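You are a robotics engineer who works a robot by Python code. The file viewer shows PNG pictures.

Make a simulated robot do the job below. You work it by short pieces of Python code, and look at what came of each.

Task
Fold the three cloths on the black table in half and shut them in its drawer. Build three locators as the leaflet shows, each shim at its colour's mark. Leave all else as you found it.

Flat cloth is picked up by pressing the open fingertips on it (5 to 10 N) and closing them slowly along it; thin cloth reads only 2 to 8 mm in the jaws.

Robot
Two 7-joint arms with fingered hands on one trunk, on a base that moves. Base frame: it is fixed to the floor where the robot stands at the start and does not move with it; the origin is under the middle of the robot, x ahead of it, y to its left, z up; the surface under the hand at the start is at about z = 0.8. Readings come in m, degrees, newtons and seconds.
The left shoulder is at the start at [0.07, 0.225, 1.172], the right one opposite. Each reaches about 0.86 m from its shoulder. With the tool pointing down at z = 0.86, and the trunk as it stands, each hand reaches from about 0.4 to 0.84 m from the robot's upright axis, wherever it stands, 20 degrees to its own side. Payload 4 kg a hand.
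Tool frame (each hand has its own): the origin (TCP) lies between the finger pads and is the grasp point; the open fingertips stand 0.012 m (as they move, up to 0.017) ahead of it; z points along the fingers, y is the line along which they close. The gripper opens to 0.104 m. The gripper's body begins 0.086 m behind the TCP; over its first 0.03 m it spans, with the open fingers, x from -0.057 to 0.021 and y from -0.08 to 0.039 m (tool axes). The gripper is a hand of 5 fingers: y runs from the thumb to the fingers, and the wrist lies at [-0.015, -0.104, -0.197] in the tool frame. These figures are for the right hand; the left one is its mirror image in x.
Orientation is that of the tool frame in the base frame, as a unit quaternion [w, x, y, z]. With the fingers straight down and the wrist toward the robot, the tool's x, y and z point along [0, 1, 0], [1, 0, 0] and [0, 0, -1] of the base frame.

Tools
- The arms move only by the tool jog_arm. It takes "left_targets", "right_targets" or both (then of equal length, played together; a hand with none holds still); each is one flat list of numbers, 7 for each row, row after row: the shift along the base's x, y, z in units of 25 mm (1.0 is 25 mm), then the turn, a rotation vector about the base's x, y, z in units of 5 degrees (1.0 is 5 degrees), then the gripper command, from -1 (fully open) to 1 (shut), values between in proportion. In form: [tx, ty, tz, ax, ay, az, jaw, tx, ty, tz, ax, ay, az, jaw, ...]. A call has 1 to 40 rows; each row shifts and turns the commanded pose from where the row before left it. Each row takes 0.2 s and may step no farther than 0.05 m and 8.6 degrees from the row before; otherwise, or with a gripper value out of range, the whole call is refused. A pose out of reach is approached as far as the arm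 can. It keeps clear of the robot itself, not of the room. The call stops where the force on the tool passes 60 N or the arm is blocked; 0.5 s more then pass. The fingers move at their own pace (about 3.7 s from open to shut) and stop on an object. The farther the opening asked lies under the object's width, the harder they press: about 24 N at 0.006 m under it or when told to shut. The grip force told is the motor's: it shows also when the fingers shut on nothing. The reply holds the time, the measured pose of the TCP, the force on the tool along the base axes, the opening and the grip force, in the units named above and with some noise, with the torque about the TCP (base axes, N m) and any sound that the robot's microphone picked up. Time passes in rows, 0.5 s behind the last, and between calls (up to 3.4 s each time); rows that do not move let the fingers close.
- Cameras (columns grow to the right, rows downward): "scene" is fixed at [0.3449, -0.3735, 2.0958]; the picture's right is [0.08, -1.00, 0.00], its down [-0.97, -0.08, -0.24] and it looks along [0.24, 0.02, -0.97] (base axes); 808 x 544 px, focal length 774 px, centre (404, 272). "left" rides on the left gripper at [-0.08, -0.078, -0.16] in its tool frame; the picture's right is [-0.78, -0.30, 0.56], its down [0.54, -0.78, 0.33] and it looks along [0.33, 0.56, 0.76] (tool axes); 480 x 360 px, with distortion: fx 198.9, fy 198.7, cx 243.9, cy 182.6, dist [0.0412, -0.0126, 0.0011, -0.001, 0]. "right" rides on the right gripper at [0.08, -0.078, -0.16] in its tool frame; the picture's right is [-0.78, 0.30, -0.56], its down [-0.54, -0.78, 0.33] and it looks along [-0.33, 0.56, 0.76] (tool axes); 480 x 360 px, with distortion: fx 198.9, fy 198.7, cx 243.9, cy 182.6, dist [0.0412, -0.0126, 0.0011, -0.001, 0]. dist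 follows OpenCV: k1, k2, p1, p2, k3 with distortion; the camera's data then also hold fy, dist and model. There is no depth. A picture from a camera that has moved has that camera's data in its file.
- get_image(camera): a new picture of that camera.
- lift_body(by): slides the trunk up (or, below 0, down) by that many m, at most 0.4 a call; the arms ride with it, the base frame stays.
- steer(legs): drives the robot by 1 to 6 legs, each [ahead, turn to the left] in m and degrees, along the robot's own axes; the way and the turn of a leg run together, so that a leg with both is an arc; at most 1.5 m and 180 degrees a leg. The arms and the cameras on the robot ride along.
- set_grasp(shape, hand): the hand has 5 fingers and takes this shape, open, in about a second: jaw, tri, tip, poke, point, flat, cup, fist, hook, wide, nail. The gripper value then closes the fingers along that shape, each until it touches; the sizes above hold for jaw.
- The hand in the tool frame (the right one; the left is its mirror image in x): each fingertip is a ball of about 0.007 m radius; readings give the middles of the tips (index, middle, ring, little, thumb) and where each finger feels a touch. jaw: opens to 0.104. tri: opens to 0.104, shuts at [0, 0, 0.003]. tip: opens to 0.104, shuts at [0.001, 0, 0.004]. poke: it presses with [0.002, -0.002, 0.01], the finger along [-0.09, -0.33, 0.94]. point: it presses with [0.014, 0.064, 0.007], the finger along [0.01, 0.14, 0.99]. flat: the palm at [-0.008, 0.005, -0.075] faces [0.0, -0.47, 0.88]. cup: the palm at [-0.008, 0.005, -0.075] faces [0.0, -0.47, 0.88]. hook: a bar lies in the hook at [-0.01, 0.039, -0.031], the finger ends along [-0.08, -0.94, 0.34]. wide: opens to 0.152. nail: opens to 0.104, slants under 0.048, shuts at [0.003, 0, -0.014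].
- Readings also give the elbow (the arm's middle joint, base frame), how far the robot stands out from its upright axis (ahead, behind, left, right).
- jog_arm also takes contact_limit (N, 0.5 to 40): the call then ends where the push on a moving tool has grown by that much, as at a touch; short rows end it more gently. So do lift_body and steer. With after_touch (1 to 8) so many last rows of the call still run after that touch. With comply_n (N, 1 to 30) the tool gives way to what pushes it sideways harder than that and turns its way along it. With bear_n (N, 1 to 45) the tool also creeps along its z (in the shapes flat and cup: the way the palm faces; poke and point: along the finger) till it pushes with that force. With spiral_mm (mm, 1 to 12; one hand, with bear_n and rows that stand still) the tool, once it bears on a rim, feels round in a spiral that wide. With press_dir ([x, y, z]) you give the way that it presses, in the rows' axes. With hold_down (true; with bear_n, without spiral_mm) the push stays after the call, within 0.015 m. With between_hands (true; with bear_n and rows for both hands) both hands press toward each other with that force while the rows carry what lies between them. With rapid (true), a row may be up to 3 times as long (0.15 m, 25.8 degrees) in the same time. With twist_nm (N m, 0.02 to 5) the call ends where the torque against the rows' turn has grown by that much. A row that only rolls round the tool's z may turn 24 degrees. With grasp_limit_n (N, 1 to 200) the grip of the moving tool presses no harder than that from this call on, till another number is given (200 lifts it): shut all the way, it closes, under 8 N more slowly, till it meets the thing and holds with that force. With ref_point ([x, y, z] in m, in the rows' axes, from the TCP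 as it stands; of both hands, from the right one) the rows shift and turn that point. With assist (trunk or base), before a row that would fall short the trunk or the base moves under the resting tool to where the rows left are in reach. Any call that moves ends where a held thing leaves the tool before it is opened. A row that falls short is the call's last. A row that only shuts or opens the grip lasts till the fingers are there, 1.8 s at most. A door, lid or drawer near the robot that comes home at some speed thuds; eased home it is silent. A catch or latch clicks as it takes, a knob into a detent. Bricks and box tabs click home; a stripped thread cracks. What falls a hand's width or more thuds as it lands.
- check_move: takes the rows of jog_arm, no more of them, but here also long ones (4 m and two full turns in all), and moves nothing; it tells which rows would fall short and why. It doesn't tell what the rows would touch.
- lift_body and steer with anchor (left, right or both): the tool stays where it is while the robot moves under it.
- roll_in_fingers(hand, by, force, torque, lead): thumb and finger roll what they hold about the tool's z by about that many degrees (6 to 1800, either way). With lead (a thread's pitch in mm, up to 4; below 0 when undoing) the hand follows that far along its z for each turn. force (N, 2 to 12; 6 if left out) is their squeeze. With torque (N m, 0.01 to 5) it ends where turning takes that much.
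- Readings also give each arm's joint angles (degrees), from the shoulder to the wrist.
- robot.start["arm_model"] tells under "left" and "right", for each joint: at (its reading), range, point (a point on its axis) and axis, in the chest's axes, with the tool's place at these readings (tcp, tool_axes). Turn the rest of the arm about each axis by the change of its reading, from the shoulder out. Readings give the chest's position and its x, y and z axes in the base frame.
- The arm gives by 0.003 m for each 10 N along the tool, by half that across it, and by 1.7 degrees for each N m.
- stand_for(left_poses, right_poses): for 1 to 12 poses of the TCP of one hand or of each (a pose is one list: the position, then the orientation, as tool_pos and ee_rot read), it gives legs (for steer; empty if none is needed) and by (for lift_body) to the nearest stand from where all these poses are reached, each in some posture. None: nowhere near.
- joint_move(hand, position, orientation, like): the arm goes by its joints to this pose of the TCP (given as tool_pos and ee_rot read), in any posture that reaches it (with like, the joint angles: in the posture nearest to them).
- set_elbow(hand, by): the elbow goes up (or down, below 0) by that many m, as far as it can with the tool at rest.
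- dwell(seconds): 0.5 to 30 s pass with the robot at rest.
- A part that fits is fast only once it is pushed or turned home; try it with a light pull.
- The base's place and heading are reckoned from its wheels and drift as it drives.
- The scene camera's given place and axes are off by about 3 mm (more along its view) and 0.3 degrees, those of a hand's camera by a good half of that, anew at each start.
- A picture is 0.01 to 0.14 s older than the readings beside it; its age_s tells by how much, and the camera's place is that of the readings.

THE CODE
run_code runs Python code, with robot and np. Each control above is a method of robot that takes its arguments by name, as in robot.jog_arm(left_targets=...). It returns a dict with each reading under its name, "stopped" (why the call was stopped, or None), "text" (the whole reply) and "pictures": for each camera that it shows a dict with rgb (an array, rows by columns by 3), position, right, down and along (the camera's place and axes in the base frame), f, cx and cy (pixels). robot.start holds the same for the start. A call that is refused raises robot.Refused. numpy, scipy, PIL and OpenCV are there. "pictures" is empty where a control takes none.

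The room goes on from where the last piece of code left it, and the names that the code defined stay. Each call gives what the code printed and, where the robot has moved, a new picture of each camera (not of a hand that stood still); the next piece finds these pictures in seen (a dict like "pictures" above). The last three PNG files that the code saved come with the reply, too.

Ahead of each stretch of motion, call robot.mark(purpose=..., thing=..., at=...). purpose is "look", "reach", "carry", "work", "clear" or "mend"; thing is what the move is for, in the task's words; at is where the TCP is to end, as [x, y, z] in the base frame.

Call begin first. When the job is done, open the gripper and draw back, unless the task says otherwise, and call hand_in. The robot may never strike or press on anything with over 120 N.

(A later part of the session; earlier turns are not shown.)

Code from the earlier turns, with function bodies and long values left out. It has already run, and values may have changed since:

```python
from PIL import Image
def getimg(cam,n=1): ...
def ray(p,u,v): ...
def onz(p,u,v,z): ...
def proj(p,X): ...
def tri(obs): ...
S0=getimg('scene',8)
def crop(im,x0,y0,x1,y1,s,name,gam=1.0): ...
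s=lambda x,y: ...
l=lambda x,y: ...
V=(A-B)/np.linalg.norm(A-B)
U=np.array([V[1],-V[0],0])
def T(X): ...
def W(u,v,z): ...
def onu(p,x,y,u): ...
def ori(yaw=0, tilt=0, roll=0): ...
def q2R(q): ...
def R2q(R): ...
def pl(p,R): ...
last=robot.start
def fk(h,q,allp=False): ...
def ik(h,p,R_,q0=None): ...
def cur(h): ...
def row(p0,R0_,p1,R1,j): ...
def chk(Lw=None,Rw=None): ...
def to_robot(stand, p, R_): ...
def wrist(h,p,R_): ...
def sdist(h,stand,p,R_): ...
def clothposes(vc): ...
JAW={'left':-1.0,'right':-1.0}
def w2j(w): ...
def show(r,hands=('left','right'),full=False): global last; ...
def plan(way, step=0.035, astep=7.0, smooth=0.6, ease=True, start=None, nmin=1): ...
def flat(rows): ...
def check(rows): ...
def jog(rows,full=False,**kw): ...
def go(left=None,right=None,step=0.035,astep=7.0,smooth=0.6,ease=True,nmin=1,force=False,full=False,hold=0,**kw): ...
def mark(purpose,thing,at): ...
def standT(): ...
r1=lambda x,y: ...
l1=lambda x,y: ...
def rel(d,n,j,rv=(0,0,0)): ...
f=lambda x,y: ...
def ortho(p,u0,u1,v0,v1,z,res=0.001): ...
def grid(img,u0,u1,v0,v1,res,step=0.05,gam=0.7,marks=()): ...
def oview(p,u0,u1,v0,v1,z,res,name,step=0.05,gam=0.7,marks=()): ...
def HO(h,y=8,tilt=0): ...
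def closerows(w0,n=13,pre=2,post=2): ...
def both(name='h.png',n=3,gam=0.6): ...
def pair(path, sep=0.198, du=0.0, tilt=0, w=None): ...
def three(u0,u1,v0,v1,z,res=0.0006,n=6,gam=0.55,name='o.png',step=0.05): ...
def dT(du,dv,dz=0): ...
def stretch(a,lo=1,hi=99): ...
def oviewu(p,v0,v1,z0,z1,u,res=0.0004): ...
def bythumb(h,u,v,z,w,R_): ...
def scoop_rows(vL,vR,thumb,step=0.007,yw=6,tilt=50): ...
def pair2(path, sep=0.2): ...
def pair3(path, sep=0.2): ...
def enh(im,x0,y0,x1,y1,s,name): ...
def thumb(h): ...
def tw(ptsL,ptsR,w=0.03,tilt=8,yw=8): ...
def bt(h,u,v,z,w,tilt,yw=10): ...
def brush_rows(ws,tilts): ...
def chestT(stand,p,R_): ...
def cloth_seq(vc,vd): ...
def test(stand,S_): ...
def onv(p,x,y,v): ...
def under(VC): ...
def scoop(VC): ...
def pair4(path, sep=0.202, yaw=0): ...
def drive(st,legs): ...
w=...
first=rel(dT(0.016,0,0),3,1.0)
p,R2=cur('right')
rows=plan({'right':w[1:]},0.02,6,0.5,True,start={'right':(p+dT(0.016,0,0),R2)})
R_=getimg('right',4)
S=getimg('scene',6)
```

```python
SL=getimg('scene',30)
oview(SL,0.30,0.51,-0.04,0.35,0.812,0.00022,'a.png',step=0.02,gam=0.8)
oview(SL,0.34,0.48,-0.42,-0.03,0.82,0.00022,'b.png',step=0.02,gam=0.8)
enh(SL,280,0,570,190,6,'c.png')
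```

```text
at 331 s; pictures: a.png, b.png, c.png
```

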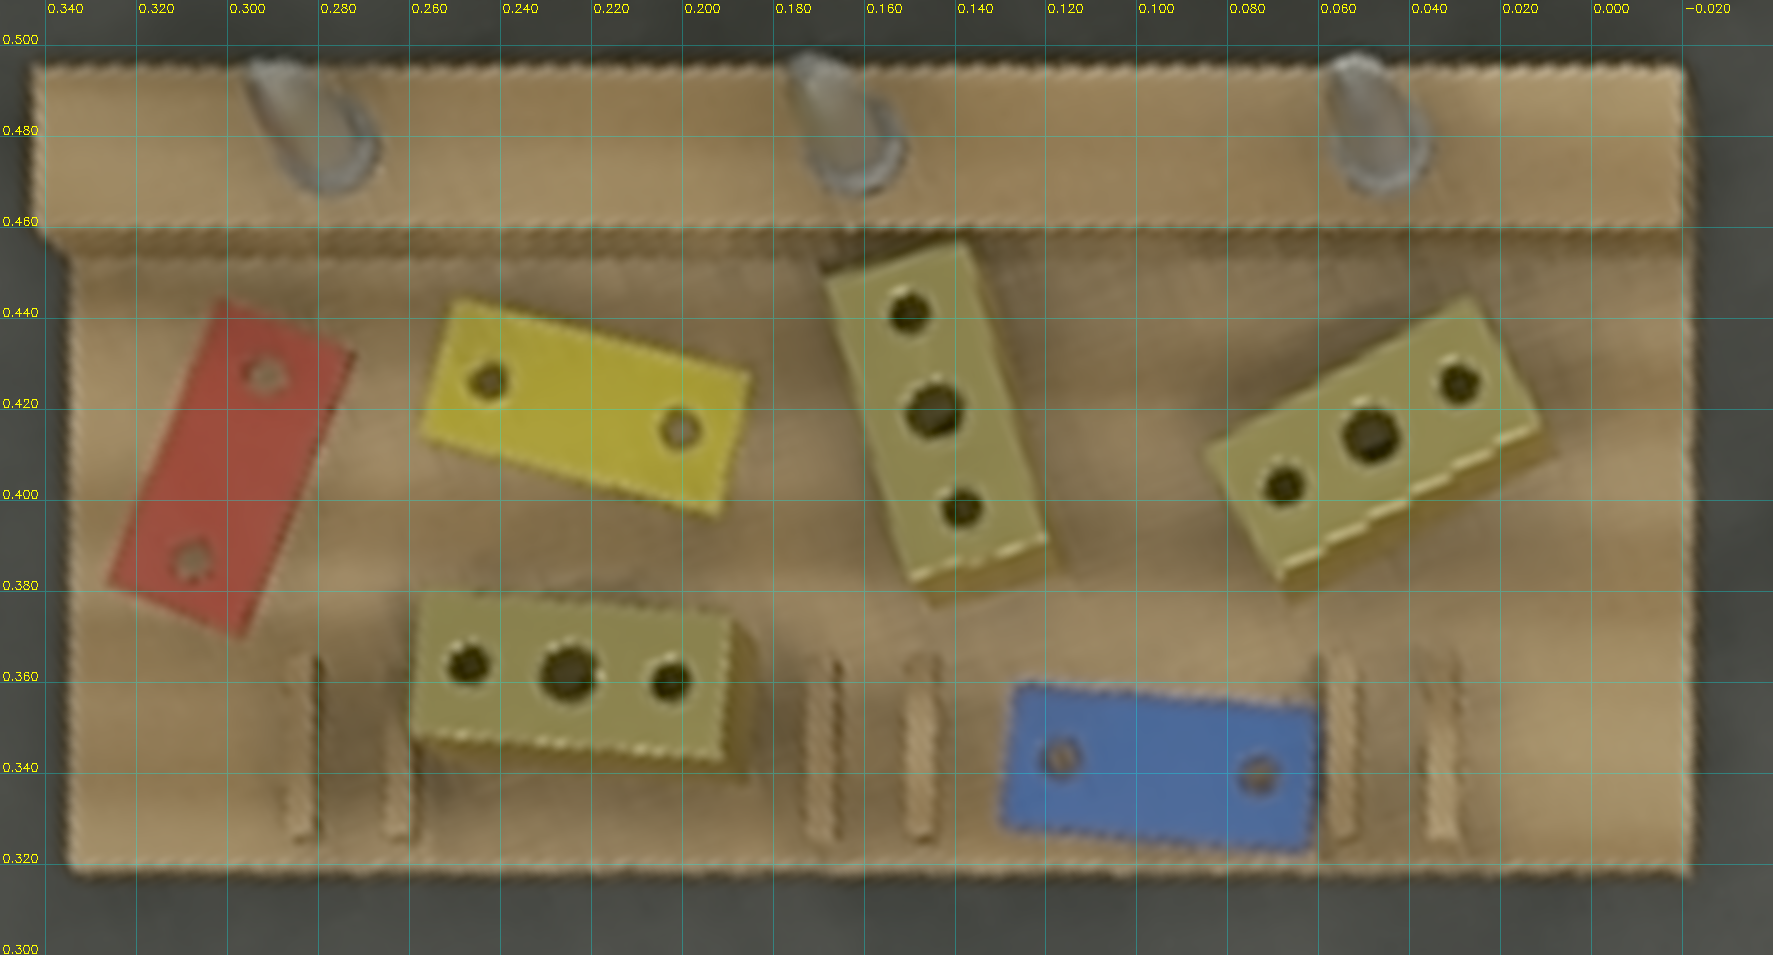

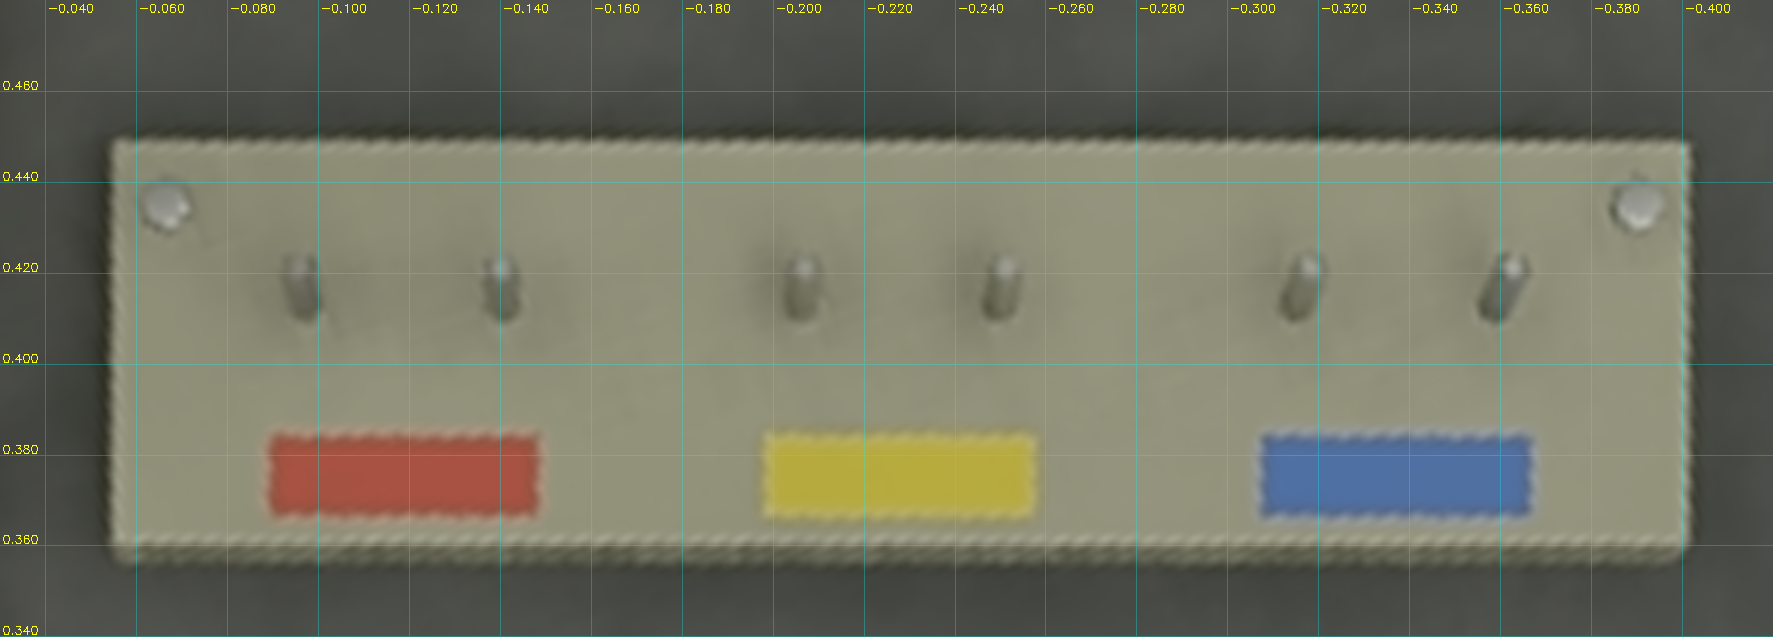

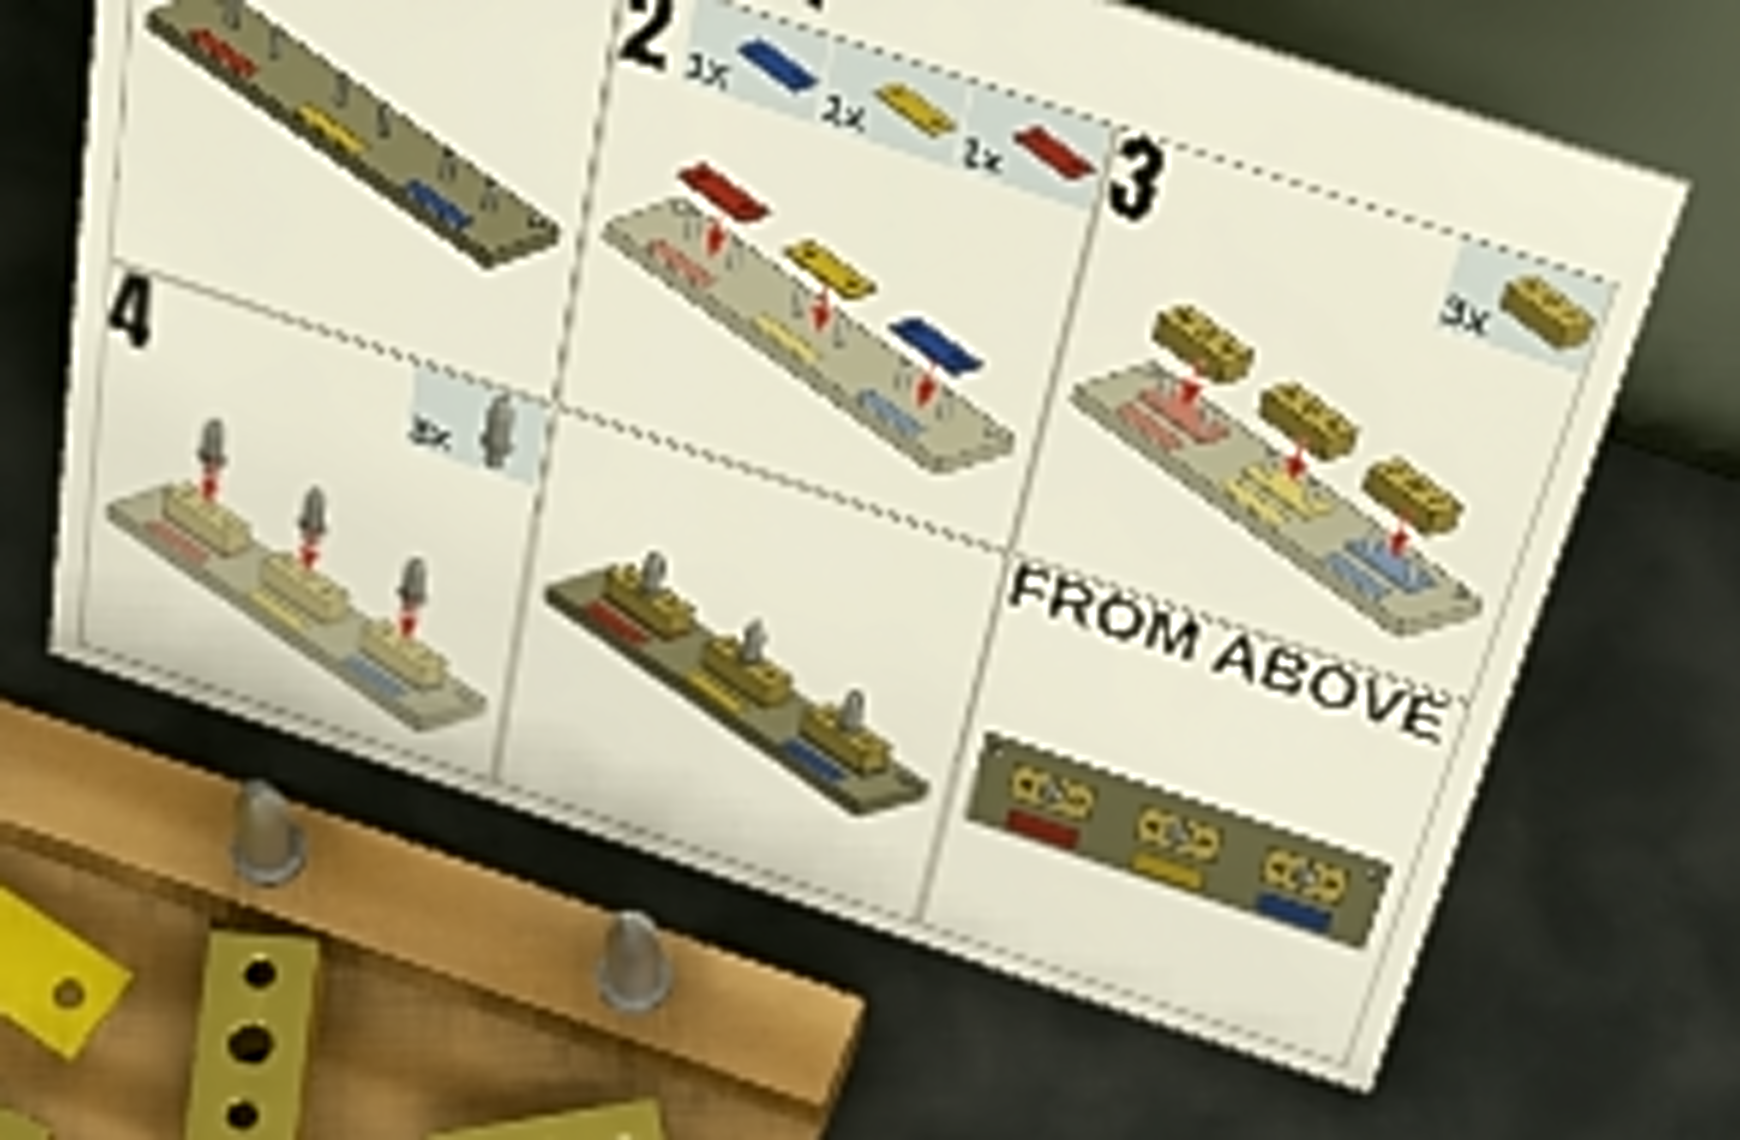

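```python
OFF=np.array([0.004,0.004])
PK={'red':(0.407,0.2995,0.815,68),'yellow':(0.4208,0.2215,0.815,-14),'blue':(0.3413,0.0948,0.815,-4.6),
    'A':(0.356,0.219,0.825,-5),'B':(0.413,0.1395,0.825,105),'C':(0.408,0.0447,0.825,30.6)}
poses=[(W(u+0.004,v+0.004,z),ori(y)) for u,v,z,y in PK.values()]+[(W(0.417,0.1435,0.825),ori(-75))]
poses+=[(W(0.476,v,0.85),ori(10,20)) for v in (0.276,0.162,0.047)]+[(W(0.417,v,z),ori(0)) for v in (-0.115,-0.333) for z in (0.825,0.89)]
def test1(stand,poses):
    e=[];ds=[];qs=[]
    for p,R2 in poses:
        a,b=chestT(stand,p,R2); best=None
        for q0 in ([40,30,-70,70,0,-40,60],[50,50,-90,60,0,-40,0]):
            q,ep,er=ik('right',a,b,q0)
            if best is None or ep+er<best[0]-0.5: best=(ep+er,q)
        e.append(int(round(best[0]))); ds.append(round(float(sdist('right',stand,p,R2)),2)); qs.append(np.round(best[1]))
    return e,ds,qs
for stand in [(-0.30,0.13,24,0.05),(-0.26,0.13,24,0.05),(-0.23,0.15,22,0.08),(-0.23,0.15,22,0.13),(-0.25,0.15,35,0.08),(-0.22,0.12,35,0.13)]:
    e,ds,qs=test1(stand,poses); print(stand,e,ds)
print(np.array(qs))
```

```text
(-0.3, 0.13, 24, 0.05) [0, 0, 0, 0, 2, 0, 0, 0, 0, 0, 0, 0, 0, 0] [0.62, 0.58, 0.46, 0.52, 0.64, 0.52, 0.63, 0.58, 0.54, 0.51, 0.51, 0.48, 0.58, 0.56]
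(-0.26, 0.13, 24, 0.05) [0, 0, 0, 0, 0, 0, 0, 0, 0, 0, 0, 0, 0, 0] [0.59, 0.55, 0.43, 0.49, 0.6, 0.48, 0.59, 0.55, 0.5, 0.48, 0.47, 0.45, 0.55, 0.53]
(-0.23, 0.15, 22, 0.08) [0, 0, 0, 0, 0, 0, 0, 0, 0, 0, 0, 0, 0, 0] [0.57, 0.54, 0.42, 0.48, 0.59, 0.47, 0.58, 0.54, 0.49, 0.47, 0.47, 0.44, 0.55, 0.53]
(-0.23, 0.15, 22, 0.13) [0, 0, 0, 0, 0, 0, 0, 0, 0, 0, 0, 0, 0, 0] [0.6, 0.56, 0.45, 0.5, 0.61, 0.5, 0.6, 0.56, 0.52, 0.5, 0.49, 0.46, 0.58, 0.55]
(-0.25, 0.15, 35, 0.08) [0, 0, 0, 0, 0, 0, 0, 0, 0, 0, 0, 0, 0, 0] [0.55, 0.51, 0.4, 0.45, 0.57, 0.46, 0.55, 0.51, 0.47, 0.46, 0.46, 0.43, 0.57, 0.54]
(-0.22, 0.12, 35, 0.13) [0, 0, 0, 0, 0, 0, 0, 0, 0, 0, 0, 0, 0, 0] [0.56, 0.53, 0.42, 0.47, 0.57, 0.46, 0.56, 0.53, 0.48, 0.46, 0.46, 0.42, 0.55, 0.52]
[[  45.   35.  -65.   66.   65.  -36.  -10.]
 [  35.   30.  -53.   76.    8.  -79.   90.]
 [  21.   56.  -58.  106.    9.  -73.   98.]
 [  29.   35.  -55.   93.    7.  -82.   89.]
 [  51.   52.  -77.   61.  121.  -51.  -86.]
 [  28.   71.  -66.   95.   27.  -30.   61.]
 [  33.   17.  -27.   64.   -3. -109.  120.]
 [  36.   31.  -58.   76.  -11.  -59.   84.]
 [  27.   48.  -55.   89.   -9.  -55.   88.]
 [  15.   64.  -50.   94.  -11.  -45.   98.]
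 [  22.   84.  -72.   96.   13.  -32.  103.]
 [  21.   93.  -66.  105.   23.  -34.   97.]
 [  20.   90.  -91.   68.   83.   12.   41.]
 [  45.  101. -105.   78.   46.    4.   72.]]
at 331 s; pictures: none, as the robot has not moved
```

```python
st=standT(); legs=[[0.24,60]]; s2=drive(st,legs); print(s2,test1((*s2,0.13),poses)[:2])
mark('clear','drawer',W(0.03,-0.25,0.95))
r=go(right=[(W(-0.05,-0.185,0.74),ori(0,46),0.005),(W(-0.065,-0.2,0.84),ori(-2,28),0.025),(W(-0.02,-0.23,0.92),ori(-4,14),0.04),(W(0.04,-0.25,0.945),ori(-5,8),0.042)],step=0.03,astep=7,smooth=0.7)
mark('reach','red shim',W(0.411,0.303,0.83))
r=robot.steer(legs=legs); show(r); print(standT())
r=robot.set_grasp(shape='nail',hand='right'); show(r,('right',)); JAW['right']=-1.0
print(last['right_fingertips'])
S=getimg('scene',6); R_=getimg('right',10); enh(R_,0,0,480,360,3,'a.png')
```

```text
(-0.212, 0.072, 33.8) ([0, 0, 0, 0, 0, 0, 0, 0, 0, 0, 0, 0, 0, 0], [0.58, 0.55, 0.43, 0.49, 0.58, 0.46, 0.58, 0.55, 0.5, 0.47, 0.45, 0.41, 0.52, 0.49])
t 334.4 stopped: None
  right T [ 0.0451 -0.2495  0.946 ] F [-0.8, 0.9, 1.1] M [-0.16, 0.2, -0.07] w 0.0412 grip 0.1 q [48.1, 31.8, -67.2, 100.7, 25.2, -60.0, 46.1]
  | right joints allow a turn about the tool's z of: [90.0, -190.0]
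t 337.9 stopped: None
  left T [-0.0857  0.5905  0.9897] F [-1.5, -0.2, -0.1] M [0.02, -0.12, 0.05] w 0.0439 grip 0.0 q [72.7, 97.4, -116.2, 136.7, -15.7, -40.9, 99.0]
  right T [0.291  0.3421 0.9458] F [-1.0, 1.3, 0.1] M [-0.46, 0.2, 0.14] w 0.0412 grip 0.2 q [48.3, 31.7, -67.3, 100.6, 25.5, -60.4, 45.9]
(np.float64(-0.2184), np.float64(0.068), np.float64(34.12))
t 338.8 stopped: None
  right T [0.2909 0.3422 0.9459] F [-0.9, 1.2, 0.0] M [-0.45, 0.19, 0.13] w 0.0945 grip 0.0 q [48.3, 31.7, -67.3, 100.7, 25.5, -60.4, 45.9]
[[0.0012, 0.0569, 0.0039], [-0.01, -0.0026, -0.0456], [-0.026, -0.008, -0.0515], [-0.0363, -0.0081, -0.058], [0.0003, -0.0579, 0.0025]]
at 340 s; pictures: scene, right, left, a.png
```

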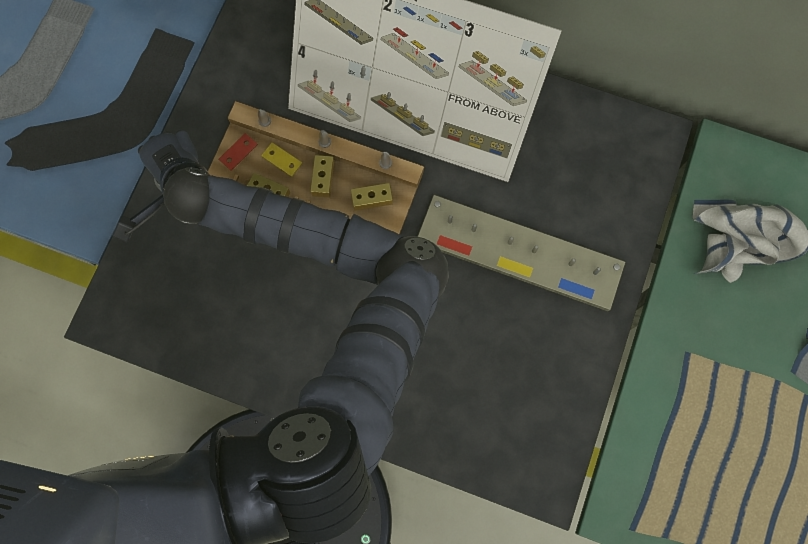

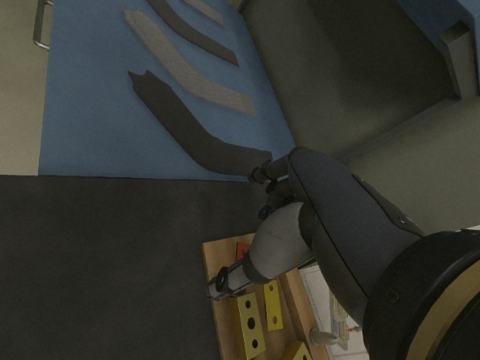

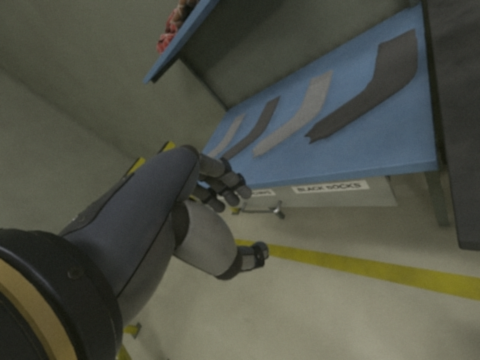

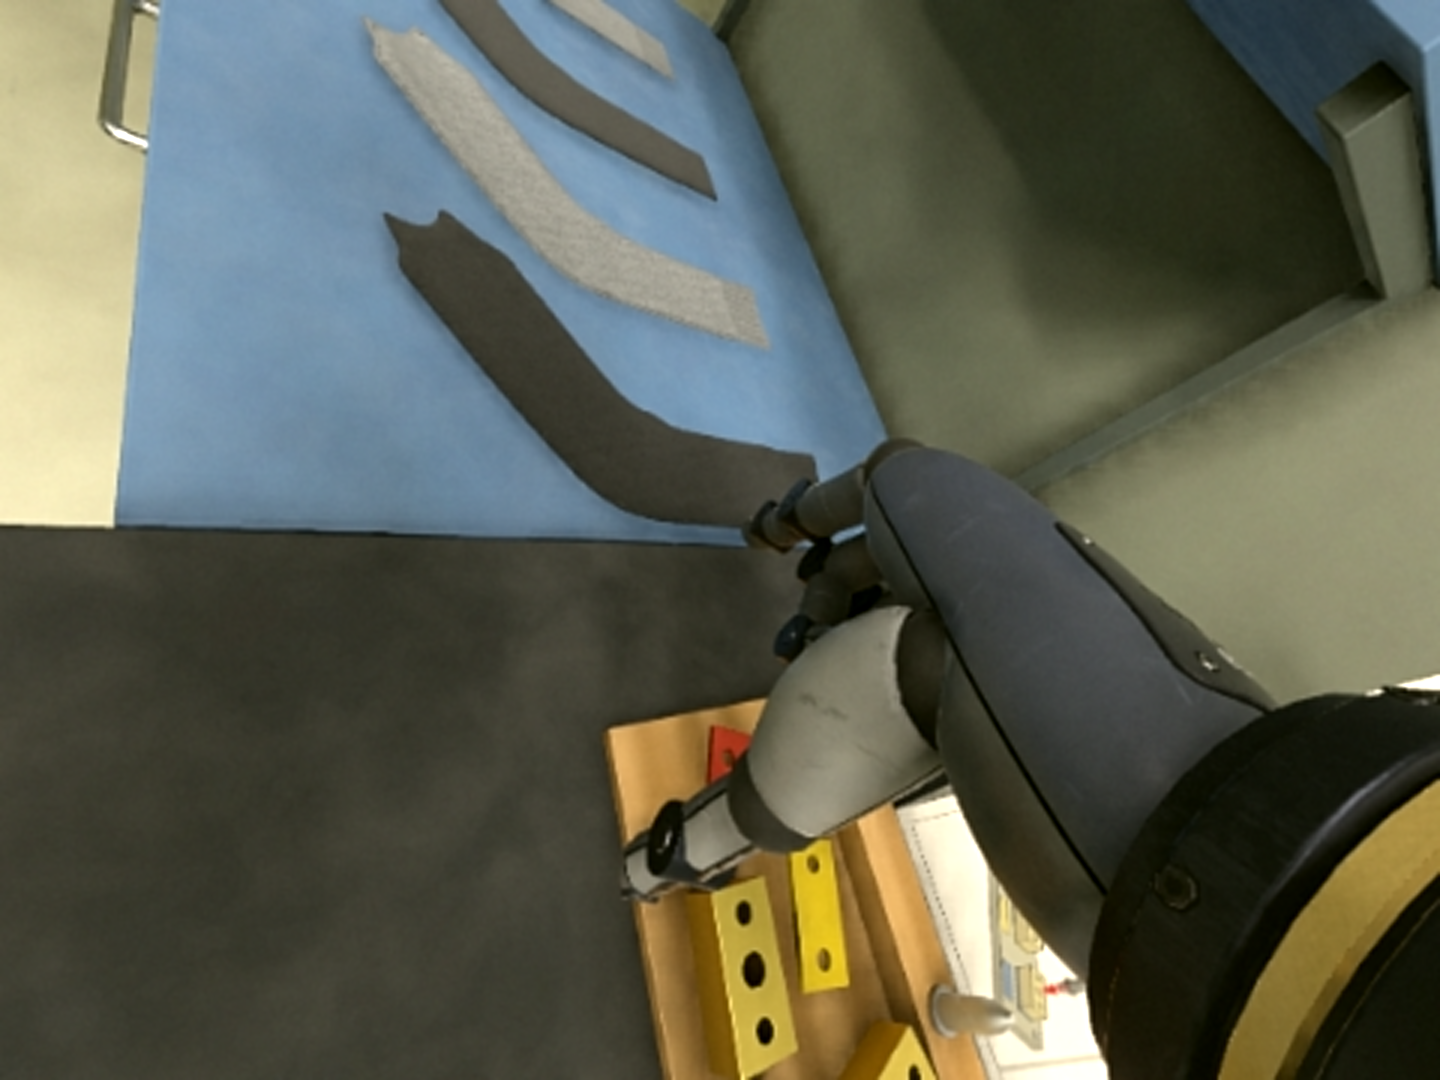

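```python
IM={}
def snap(name,n=12):
    p=getimg('right',n); p['tcp']=cur('right'); IM[name]=p; return p
R1=snap('p1',16)
print({k:v for k,v in R1.items() if k!='rgb'})
Image.fromarray(np.vstack([np.hstack([oview(p,0.31,0.51,0.12,0.35,z,0.00027,None,step=0.02,gam=0.8) for p in (R1,SL)]) for z in (0.813,0.831)])).save('a.png')
```

```text
{'position': array([0.6279, 0.0344, 1.0954]), 'right': array([ 0.6705, -0.4509,  0.5891]), 'down': array([-0.213 , -0.8777, -0.4294]), 'along': array([ 0.7106,  0.1624, -0.6845]), 'f': 198.9, 'cx': 243.9, 'cy': 182.6, 'fy': 198.7, 'dist': array([ 0.0412, -0.0126,  0.0011, -0.001 ,  0.    ]), 'model': 'radial', 'age_s': 0.052, 'time': None, 'tcp': (array([0.7532, 0.0365, 0.9459]), Rotation.from_matrix(array([[-0.6422,  0.7602,  0.0987],
                            [ 0.7665,  0.6367,  0.0839],
                            [ 0.001 ,  0.1295, -0.9916]])))}
at 344 s; pictures: a.png
```

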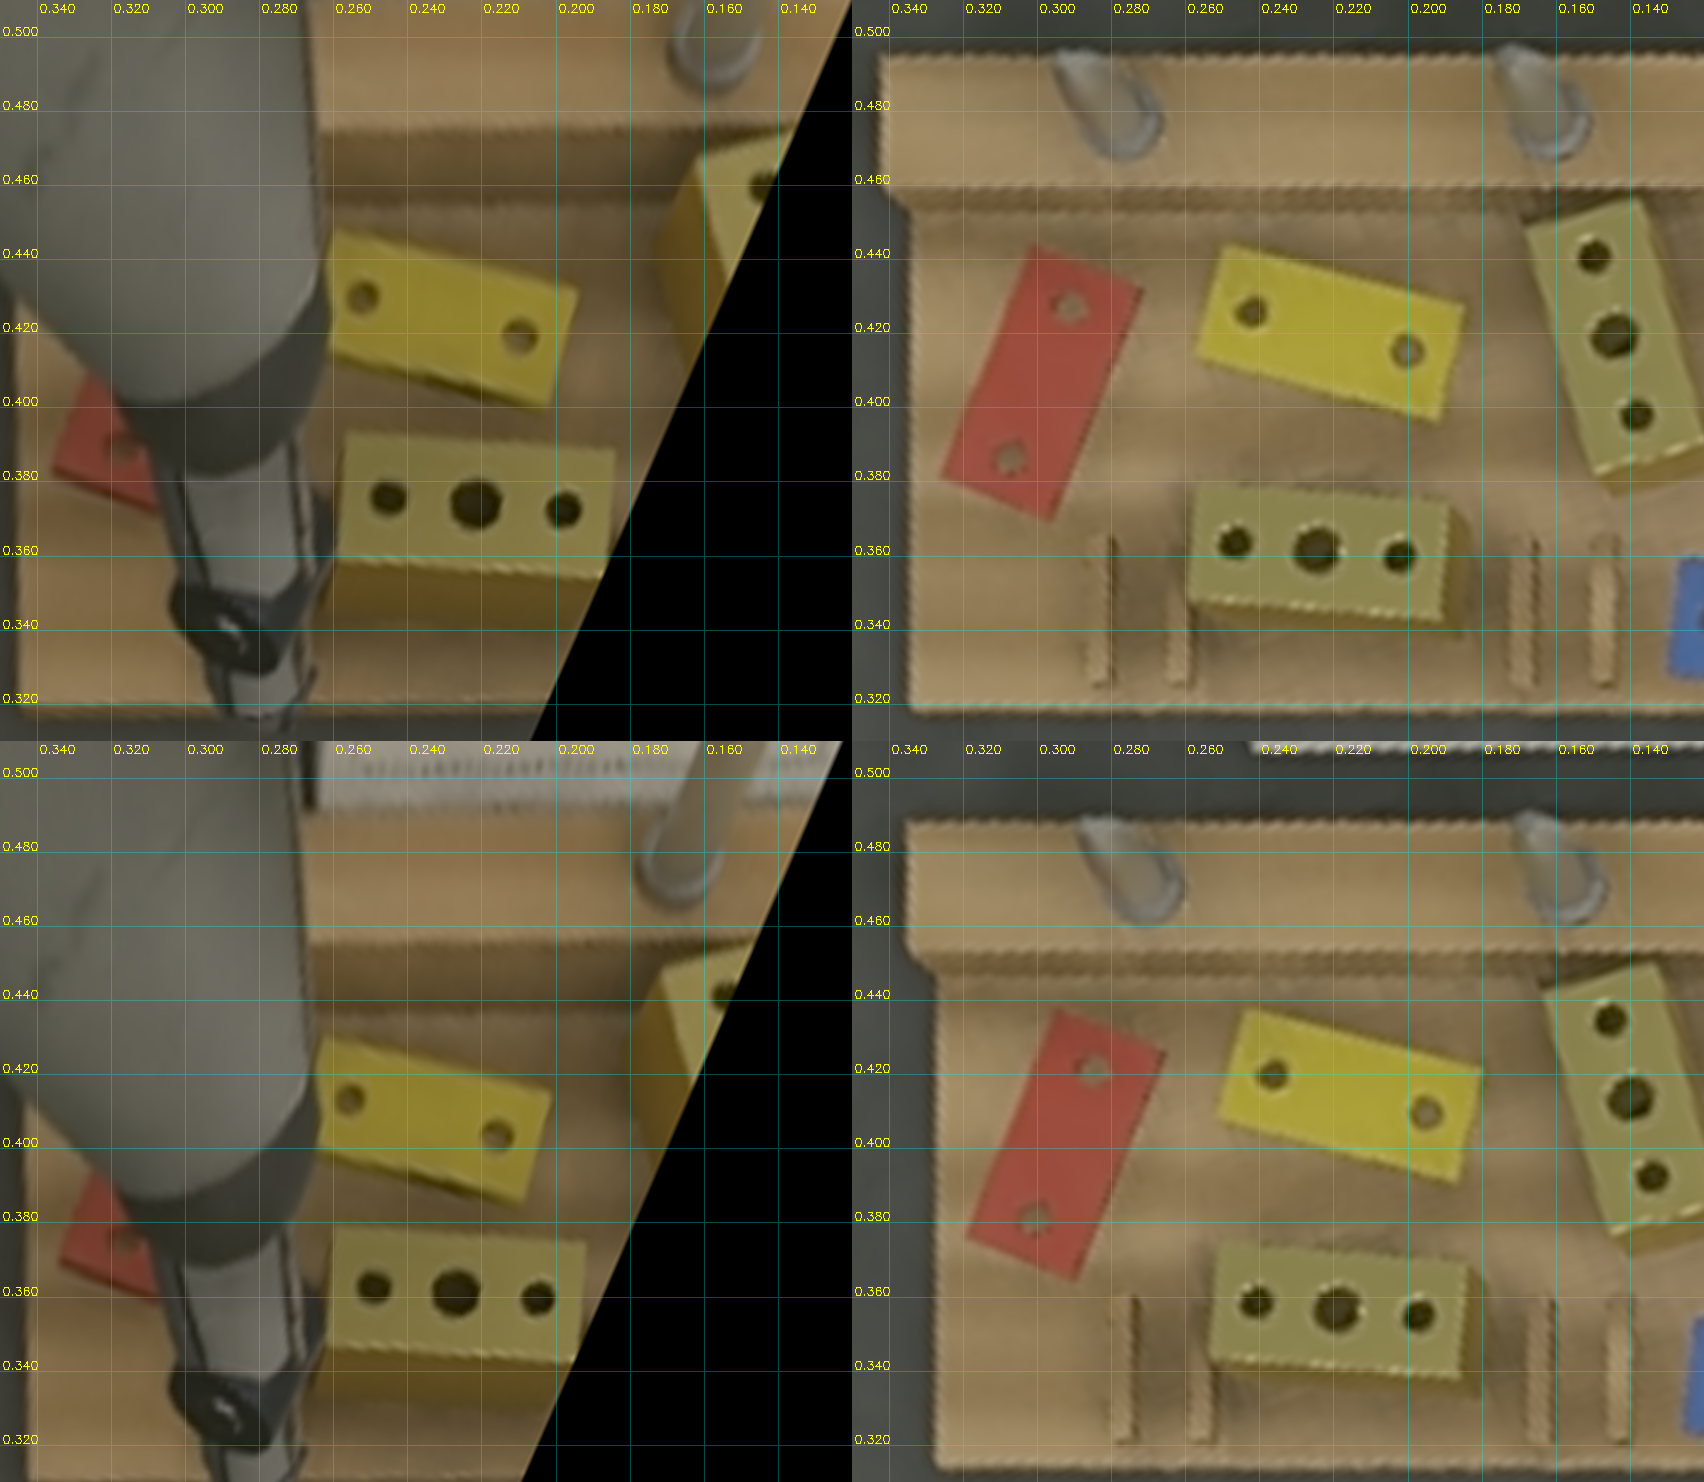

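```python
r=go(right=[(W(0.37,0.322,0.915),ori(64,3),0.055),(W(0.4095,0.3105,0.868),ori(68.2),0.043)],step=0.022,astep=5,hold=1)
print(last['right_fingertips'],T(last['right_elbow']))
R2_=snap('p2',16); enh(R2_,0,0,480,360,3,'a.png')
Image.fromarray(np.hstack([oview(p,0.31,0.51,0.15,0.37,0.813,0.00027,None,step=0.02,gam=0.8) for p in (R2_,R1)])).save('b.png')
```

```text
t 348.0 stopped: None
  right T [0.4092 0.3102 0.868 ] F [-1.7, 1.2, -1.0] M [-0.23, 0.01, -0.13] w 0.0419 grip 0.1 q [54.6, 30.0, -70.5, 65.5, 63.5, -41.0, -1.8]
  | right joints allow a turn about the tool's z of: [120.0, -50.0]
[[0.0013, 0.0282, -0.0137], [-0.0097, -0.0038, -0.047], [-0.0247, -0.0067, -0.0552], [-0.0353, -0.0083, -0.0618], [0.0009, -0.0288, -0.0136]] [ 0.2516 -0.0639  1.139 ]
at 348 s; pictures: scene, right, a.png, b.png
```

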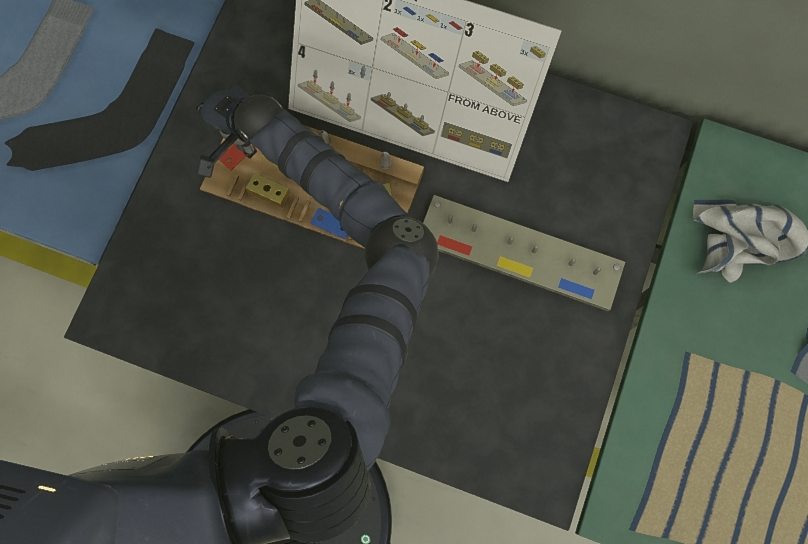

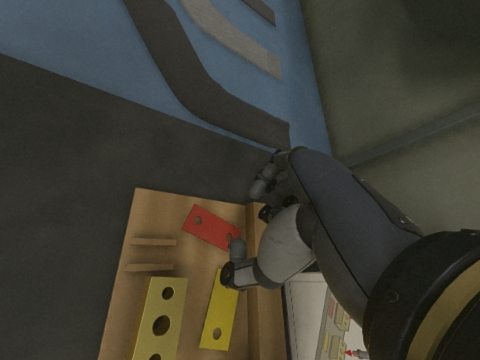

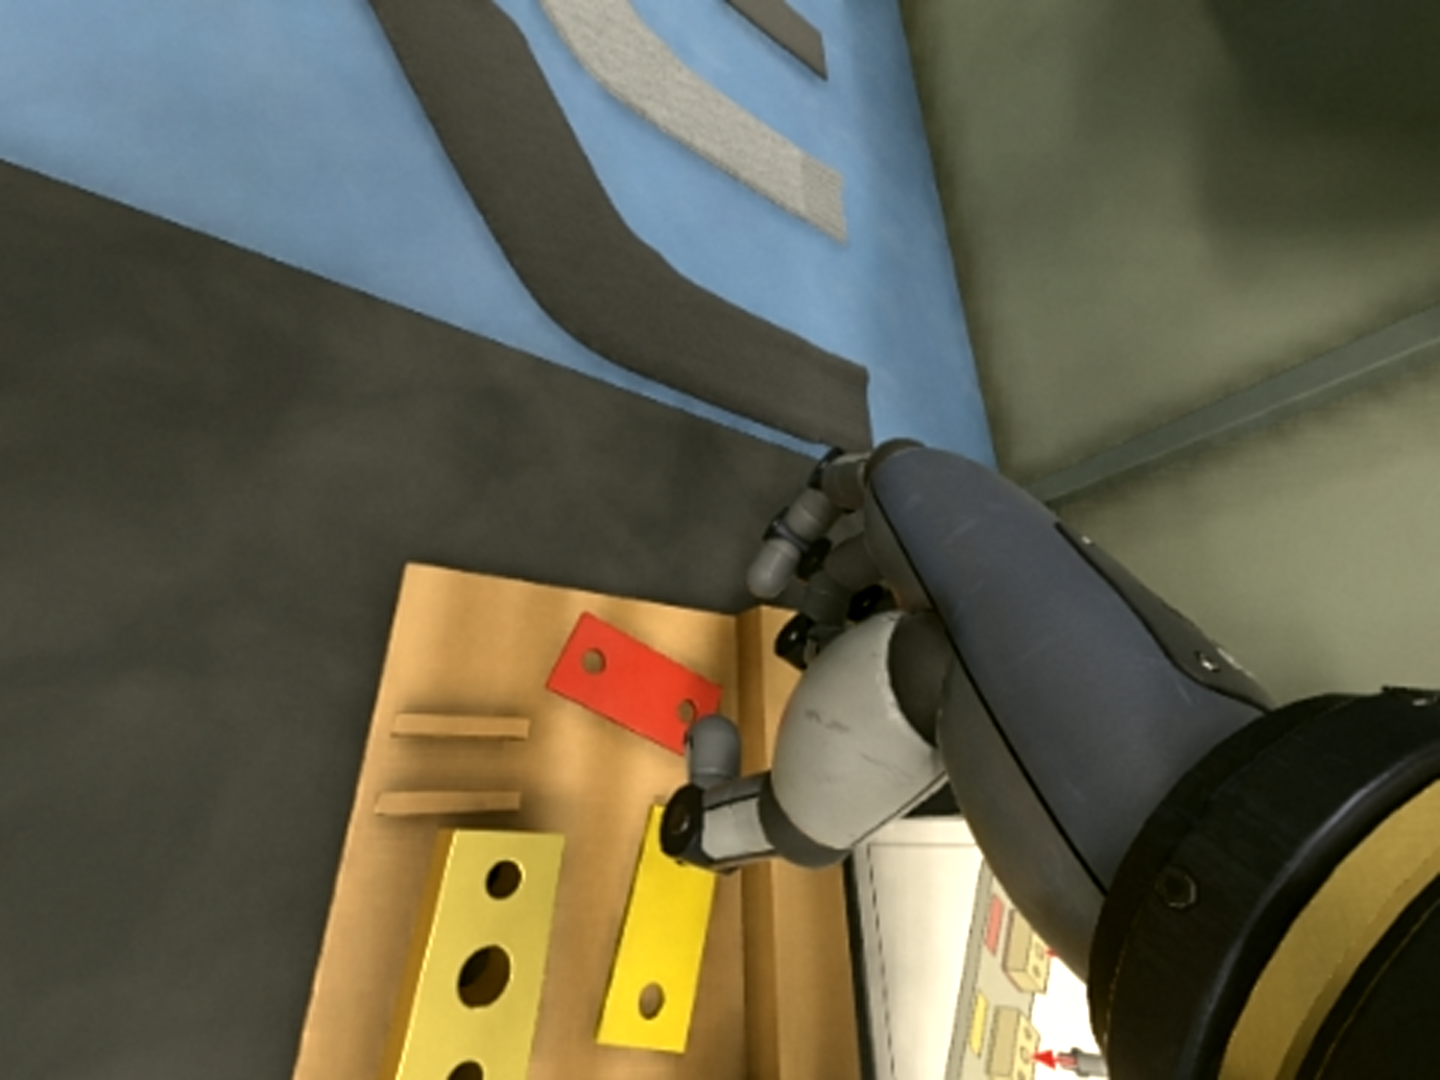

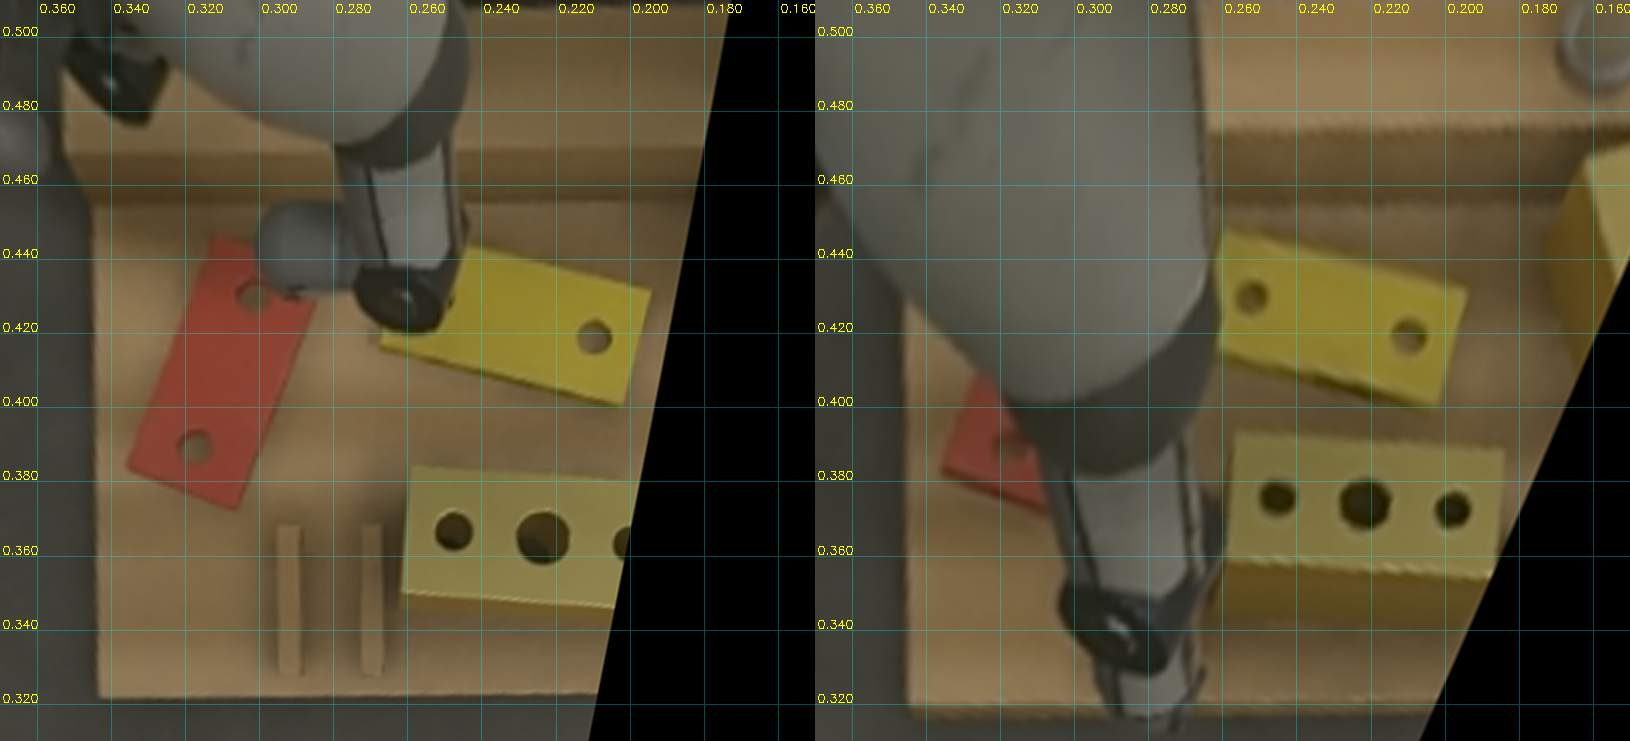

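```python
def tips(h='right'):
    p,R2=cur(h); f=last[h+'_fingertips']; return T(p+R2.apply(f[0])),T(p+R2.apply(f[4]))
def yawof(h='right'):
    y=cur(h)[1].apply([0,1,0]); z=cur(h)[1].apply([0,0,1]); return round(float(np.degrees(np.arctan2(y@V,y@U))),2),np.round(np.degrees([z@U,z@V]),2)
r=go(right=[(W(0.4105,0.3091,0.83),ori(68.9),None),(W(0.4105,0.3091,0.8075),ori(68.9),None)],step=0.012,hold=1)
print(tips(),yawof())
R3=snap('p3',12)
r=jog({'right':rel([0,0,0],4,JAW['right'])},bear_n=3)
print(tips(),yawof())
R4=snap('p4',12)
enh(R3,140,110,340,330,5,'a.png'); enh(R4,140,110,340,330,5,'b.png')
```

```text
t 349.8 stopped: None
  right T [0.4111 0.3091 0.8069] F [-0.5, 0.3, 0.0] M [-0.04, 0.01, 0.03] w 0.0419 grip 0.1 q [51.5, 24.7, -71.9, 53.6, 67.7, -33.7, -10.8]
  | right joints allow a turn about the tool's z of: [0.0, 0.0]
(array([0.42  , 0.336 , 0.8205]), array([0.3992, 0.2815, 0.8205])) (68.79, array([ 0.33, -0.36]))
t 351.0 stopped: None
  right T [0.4108 0.3093 0.8021] F [0.3, -0.5, 0.2] M [0.05, 0.15, 0.03] w 0.0419 grip 0.1 q [51.2, 24.1, -71.8, 52.6, 68.0, -33.3, -11.7]
  | left_mean force: [-1.58, -0.32, -0.26]
  | right_mean force: [-0.57, -0.35, 0.11]
  | right joints allow a turn about the tool's z of: [0.0, 0.0]
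(array([0.4198, 0.3361, 0.8157]), array([0.3989, 0.2817, 0.8157])) (68.79, array([ 0.33, -0.36]))
at 351 s; pictures: scene, right, a.png, b.png
```

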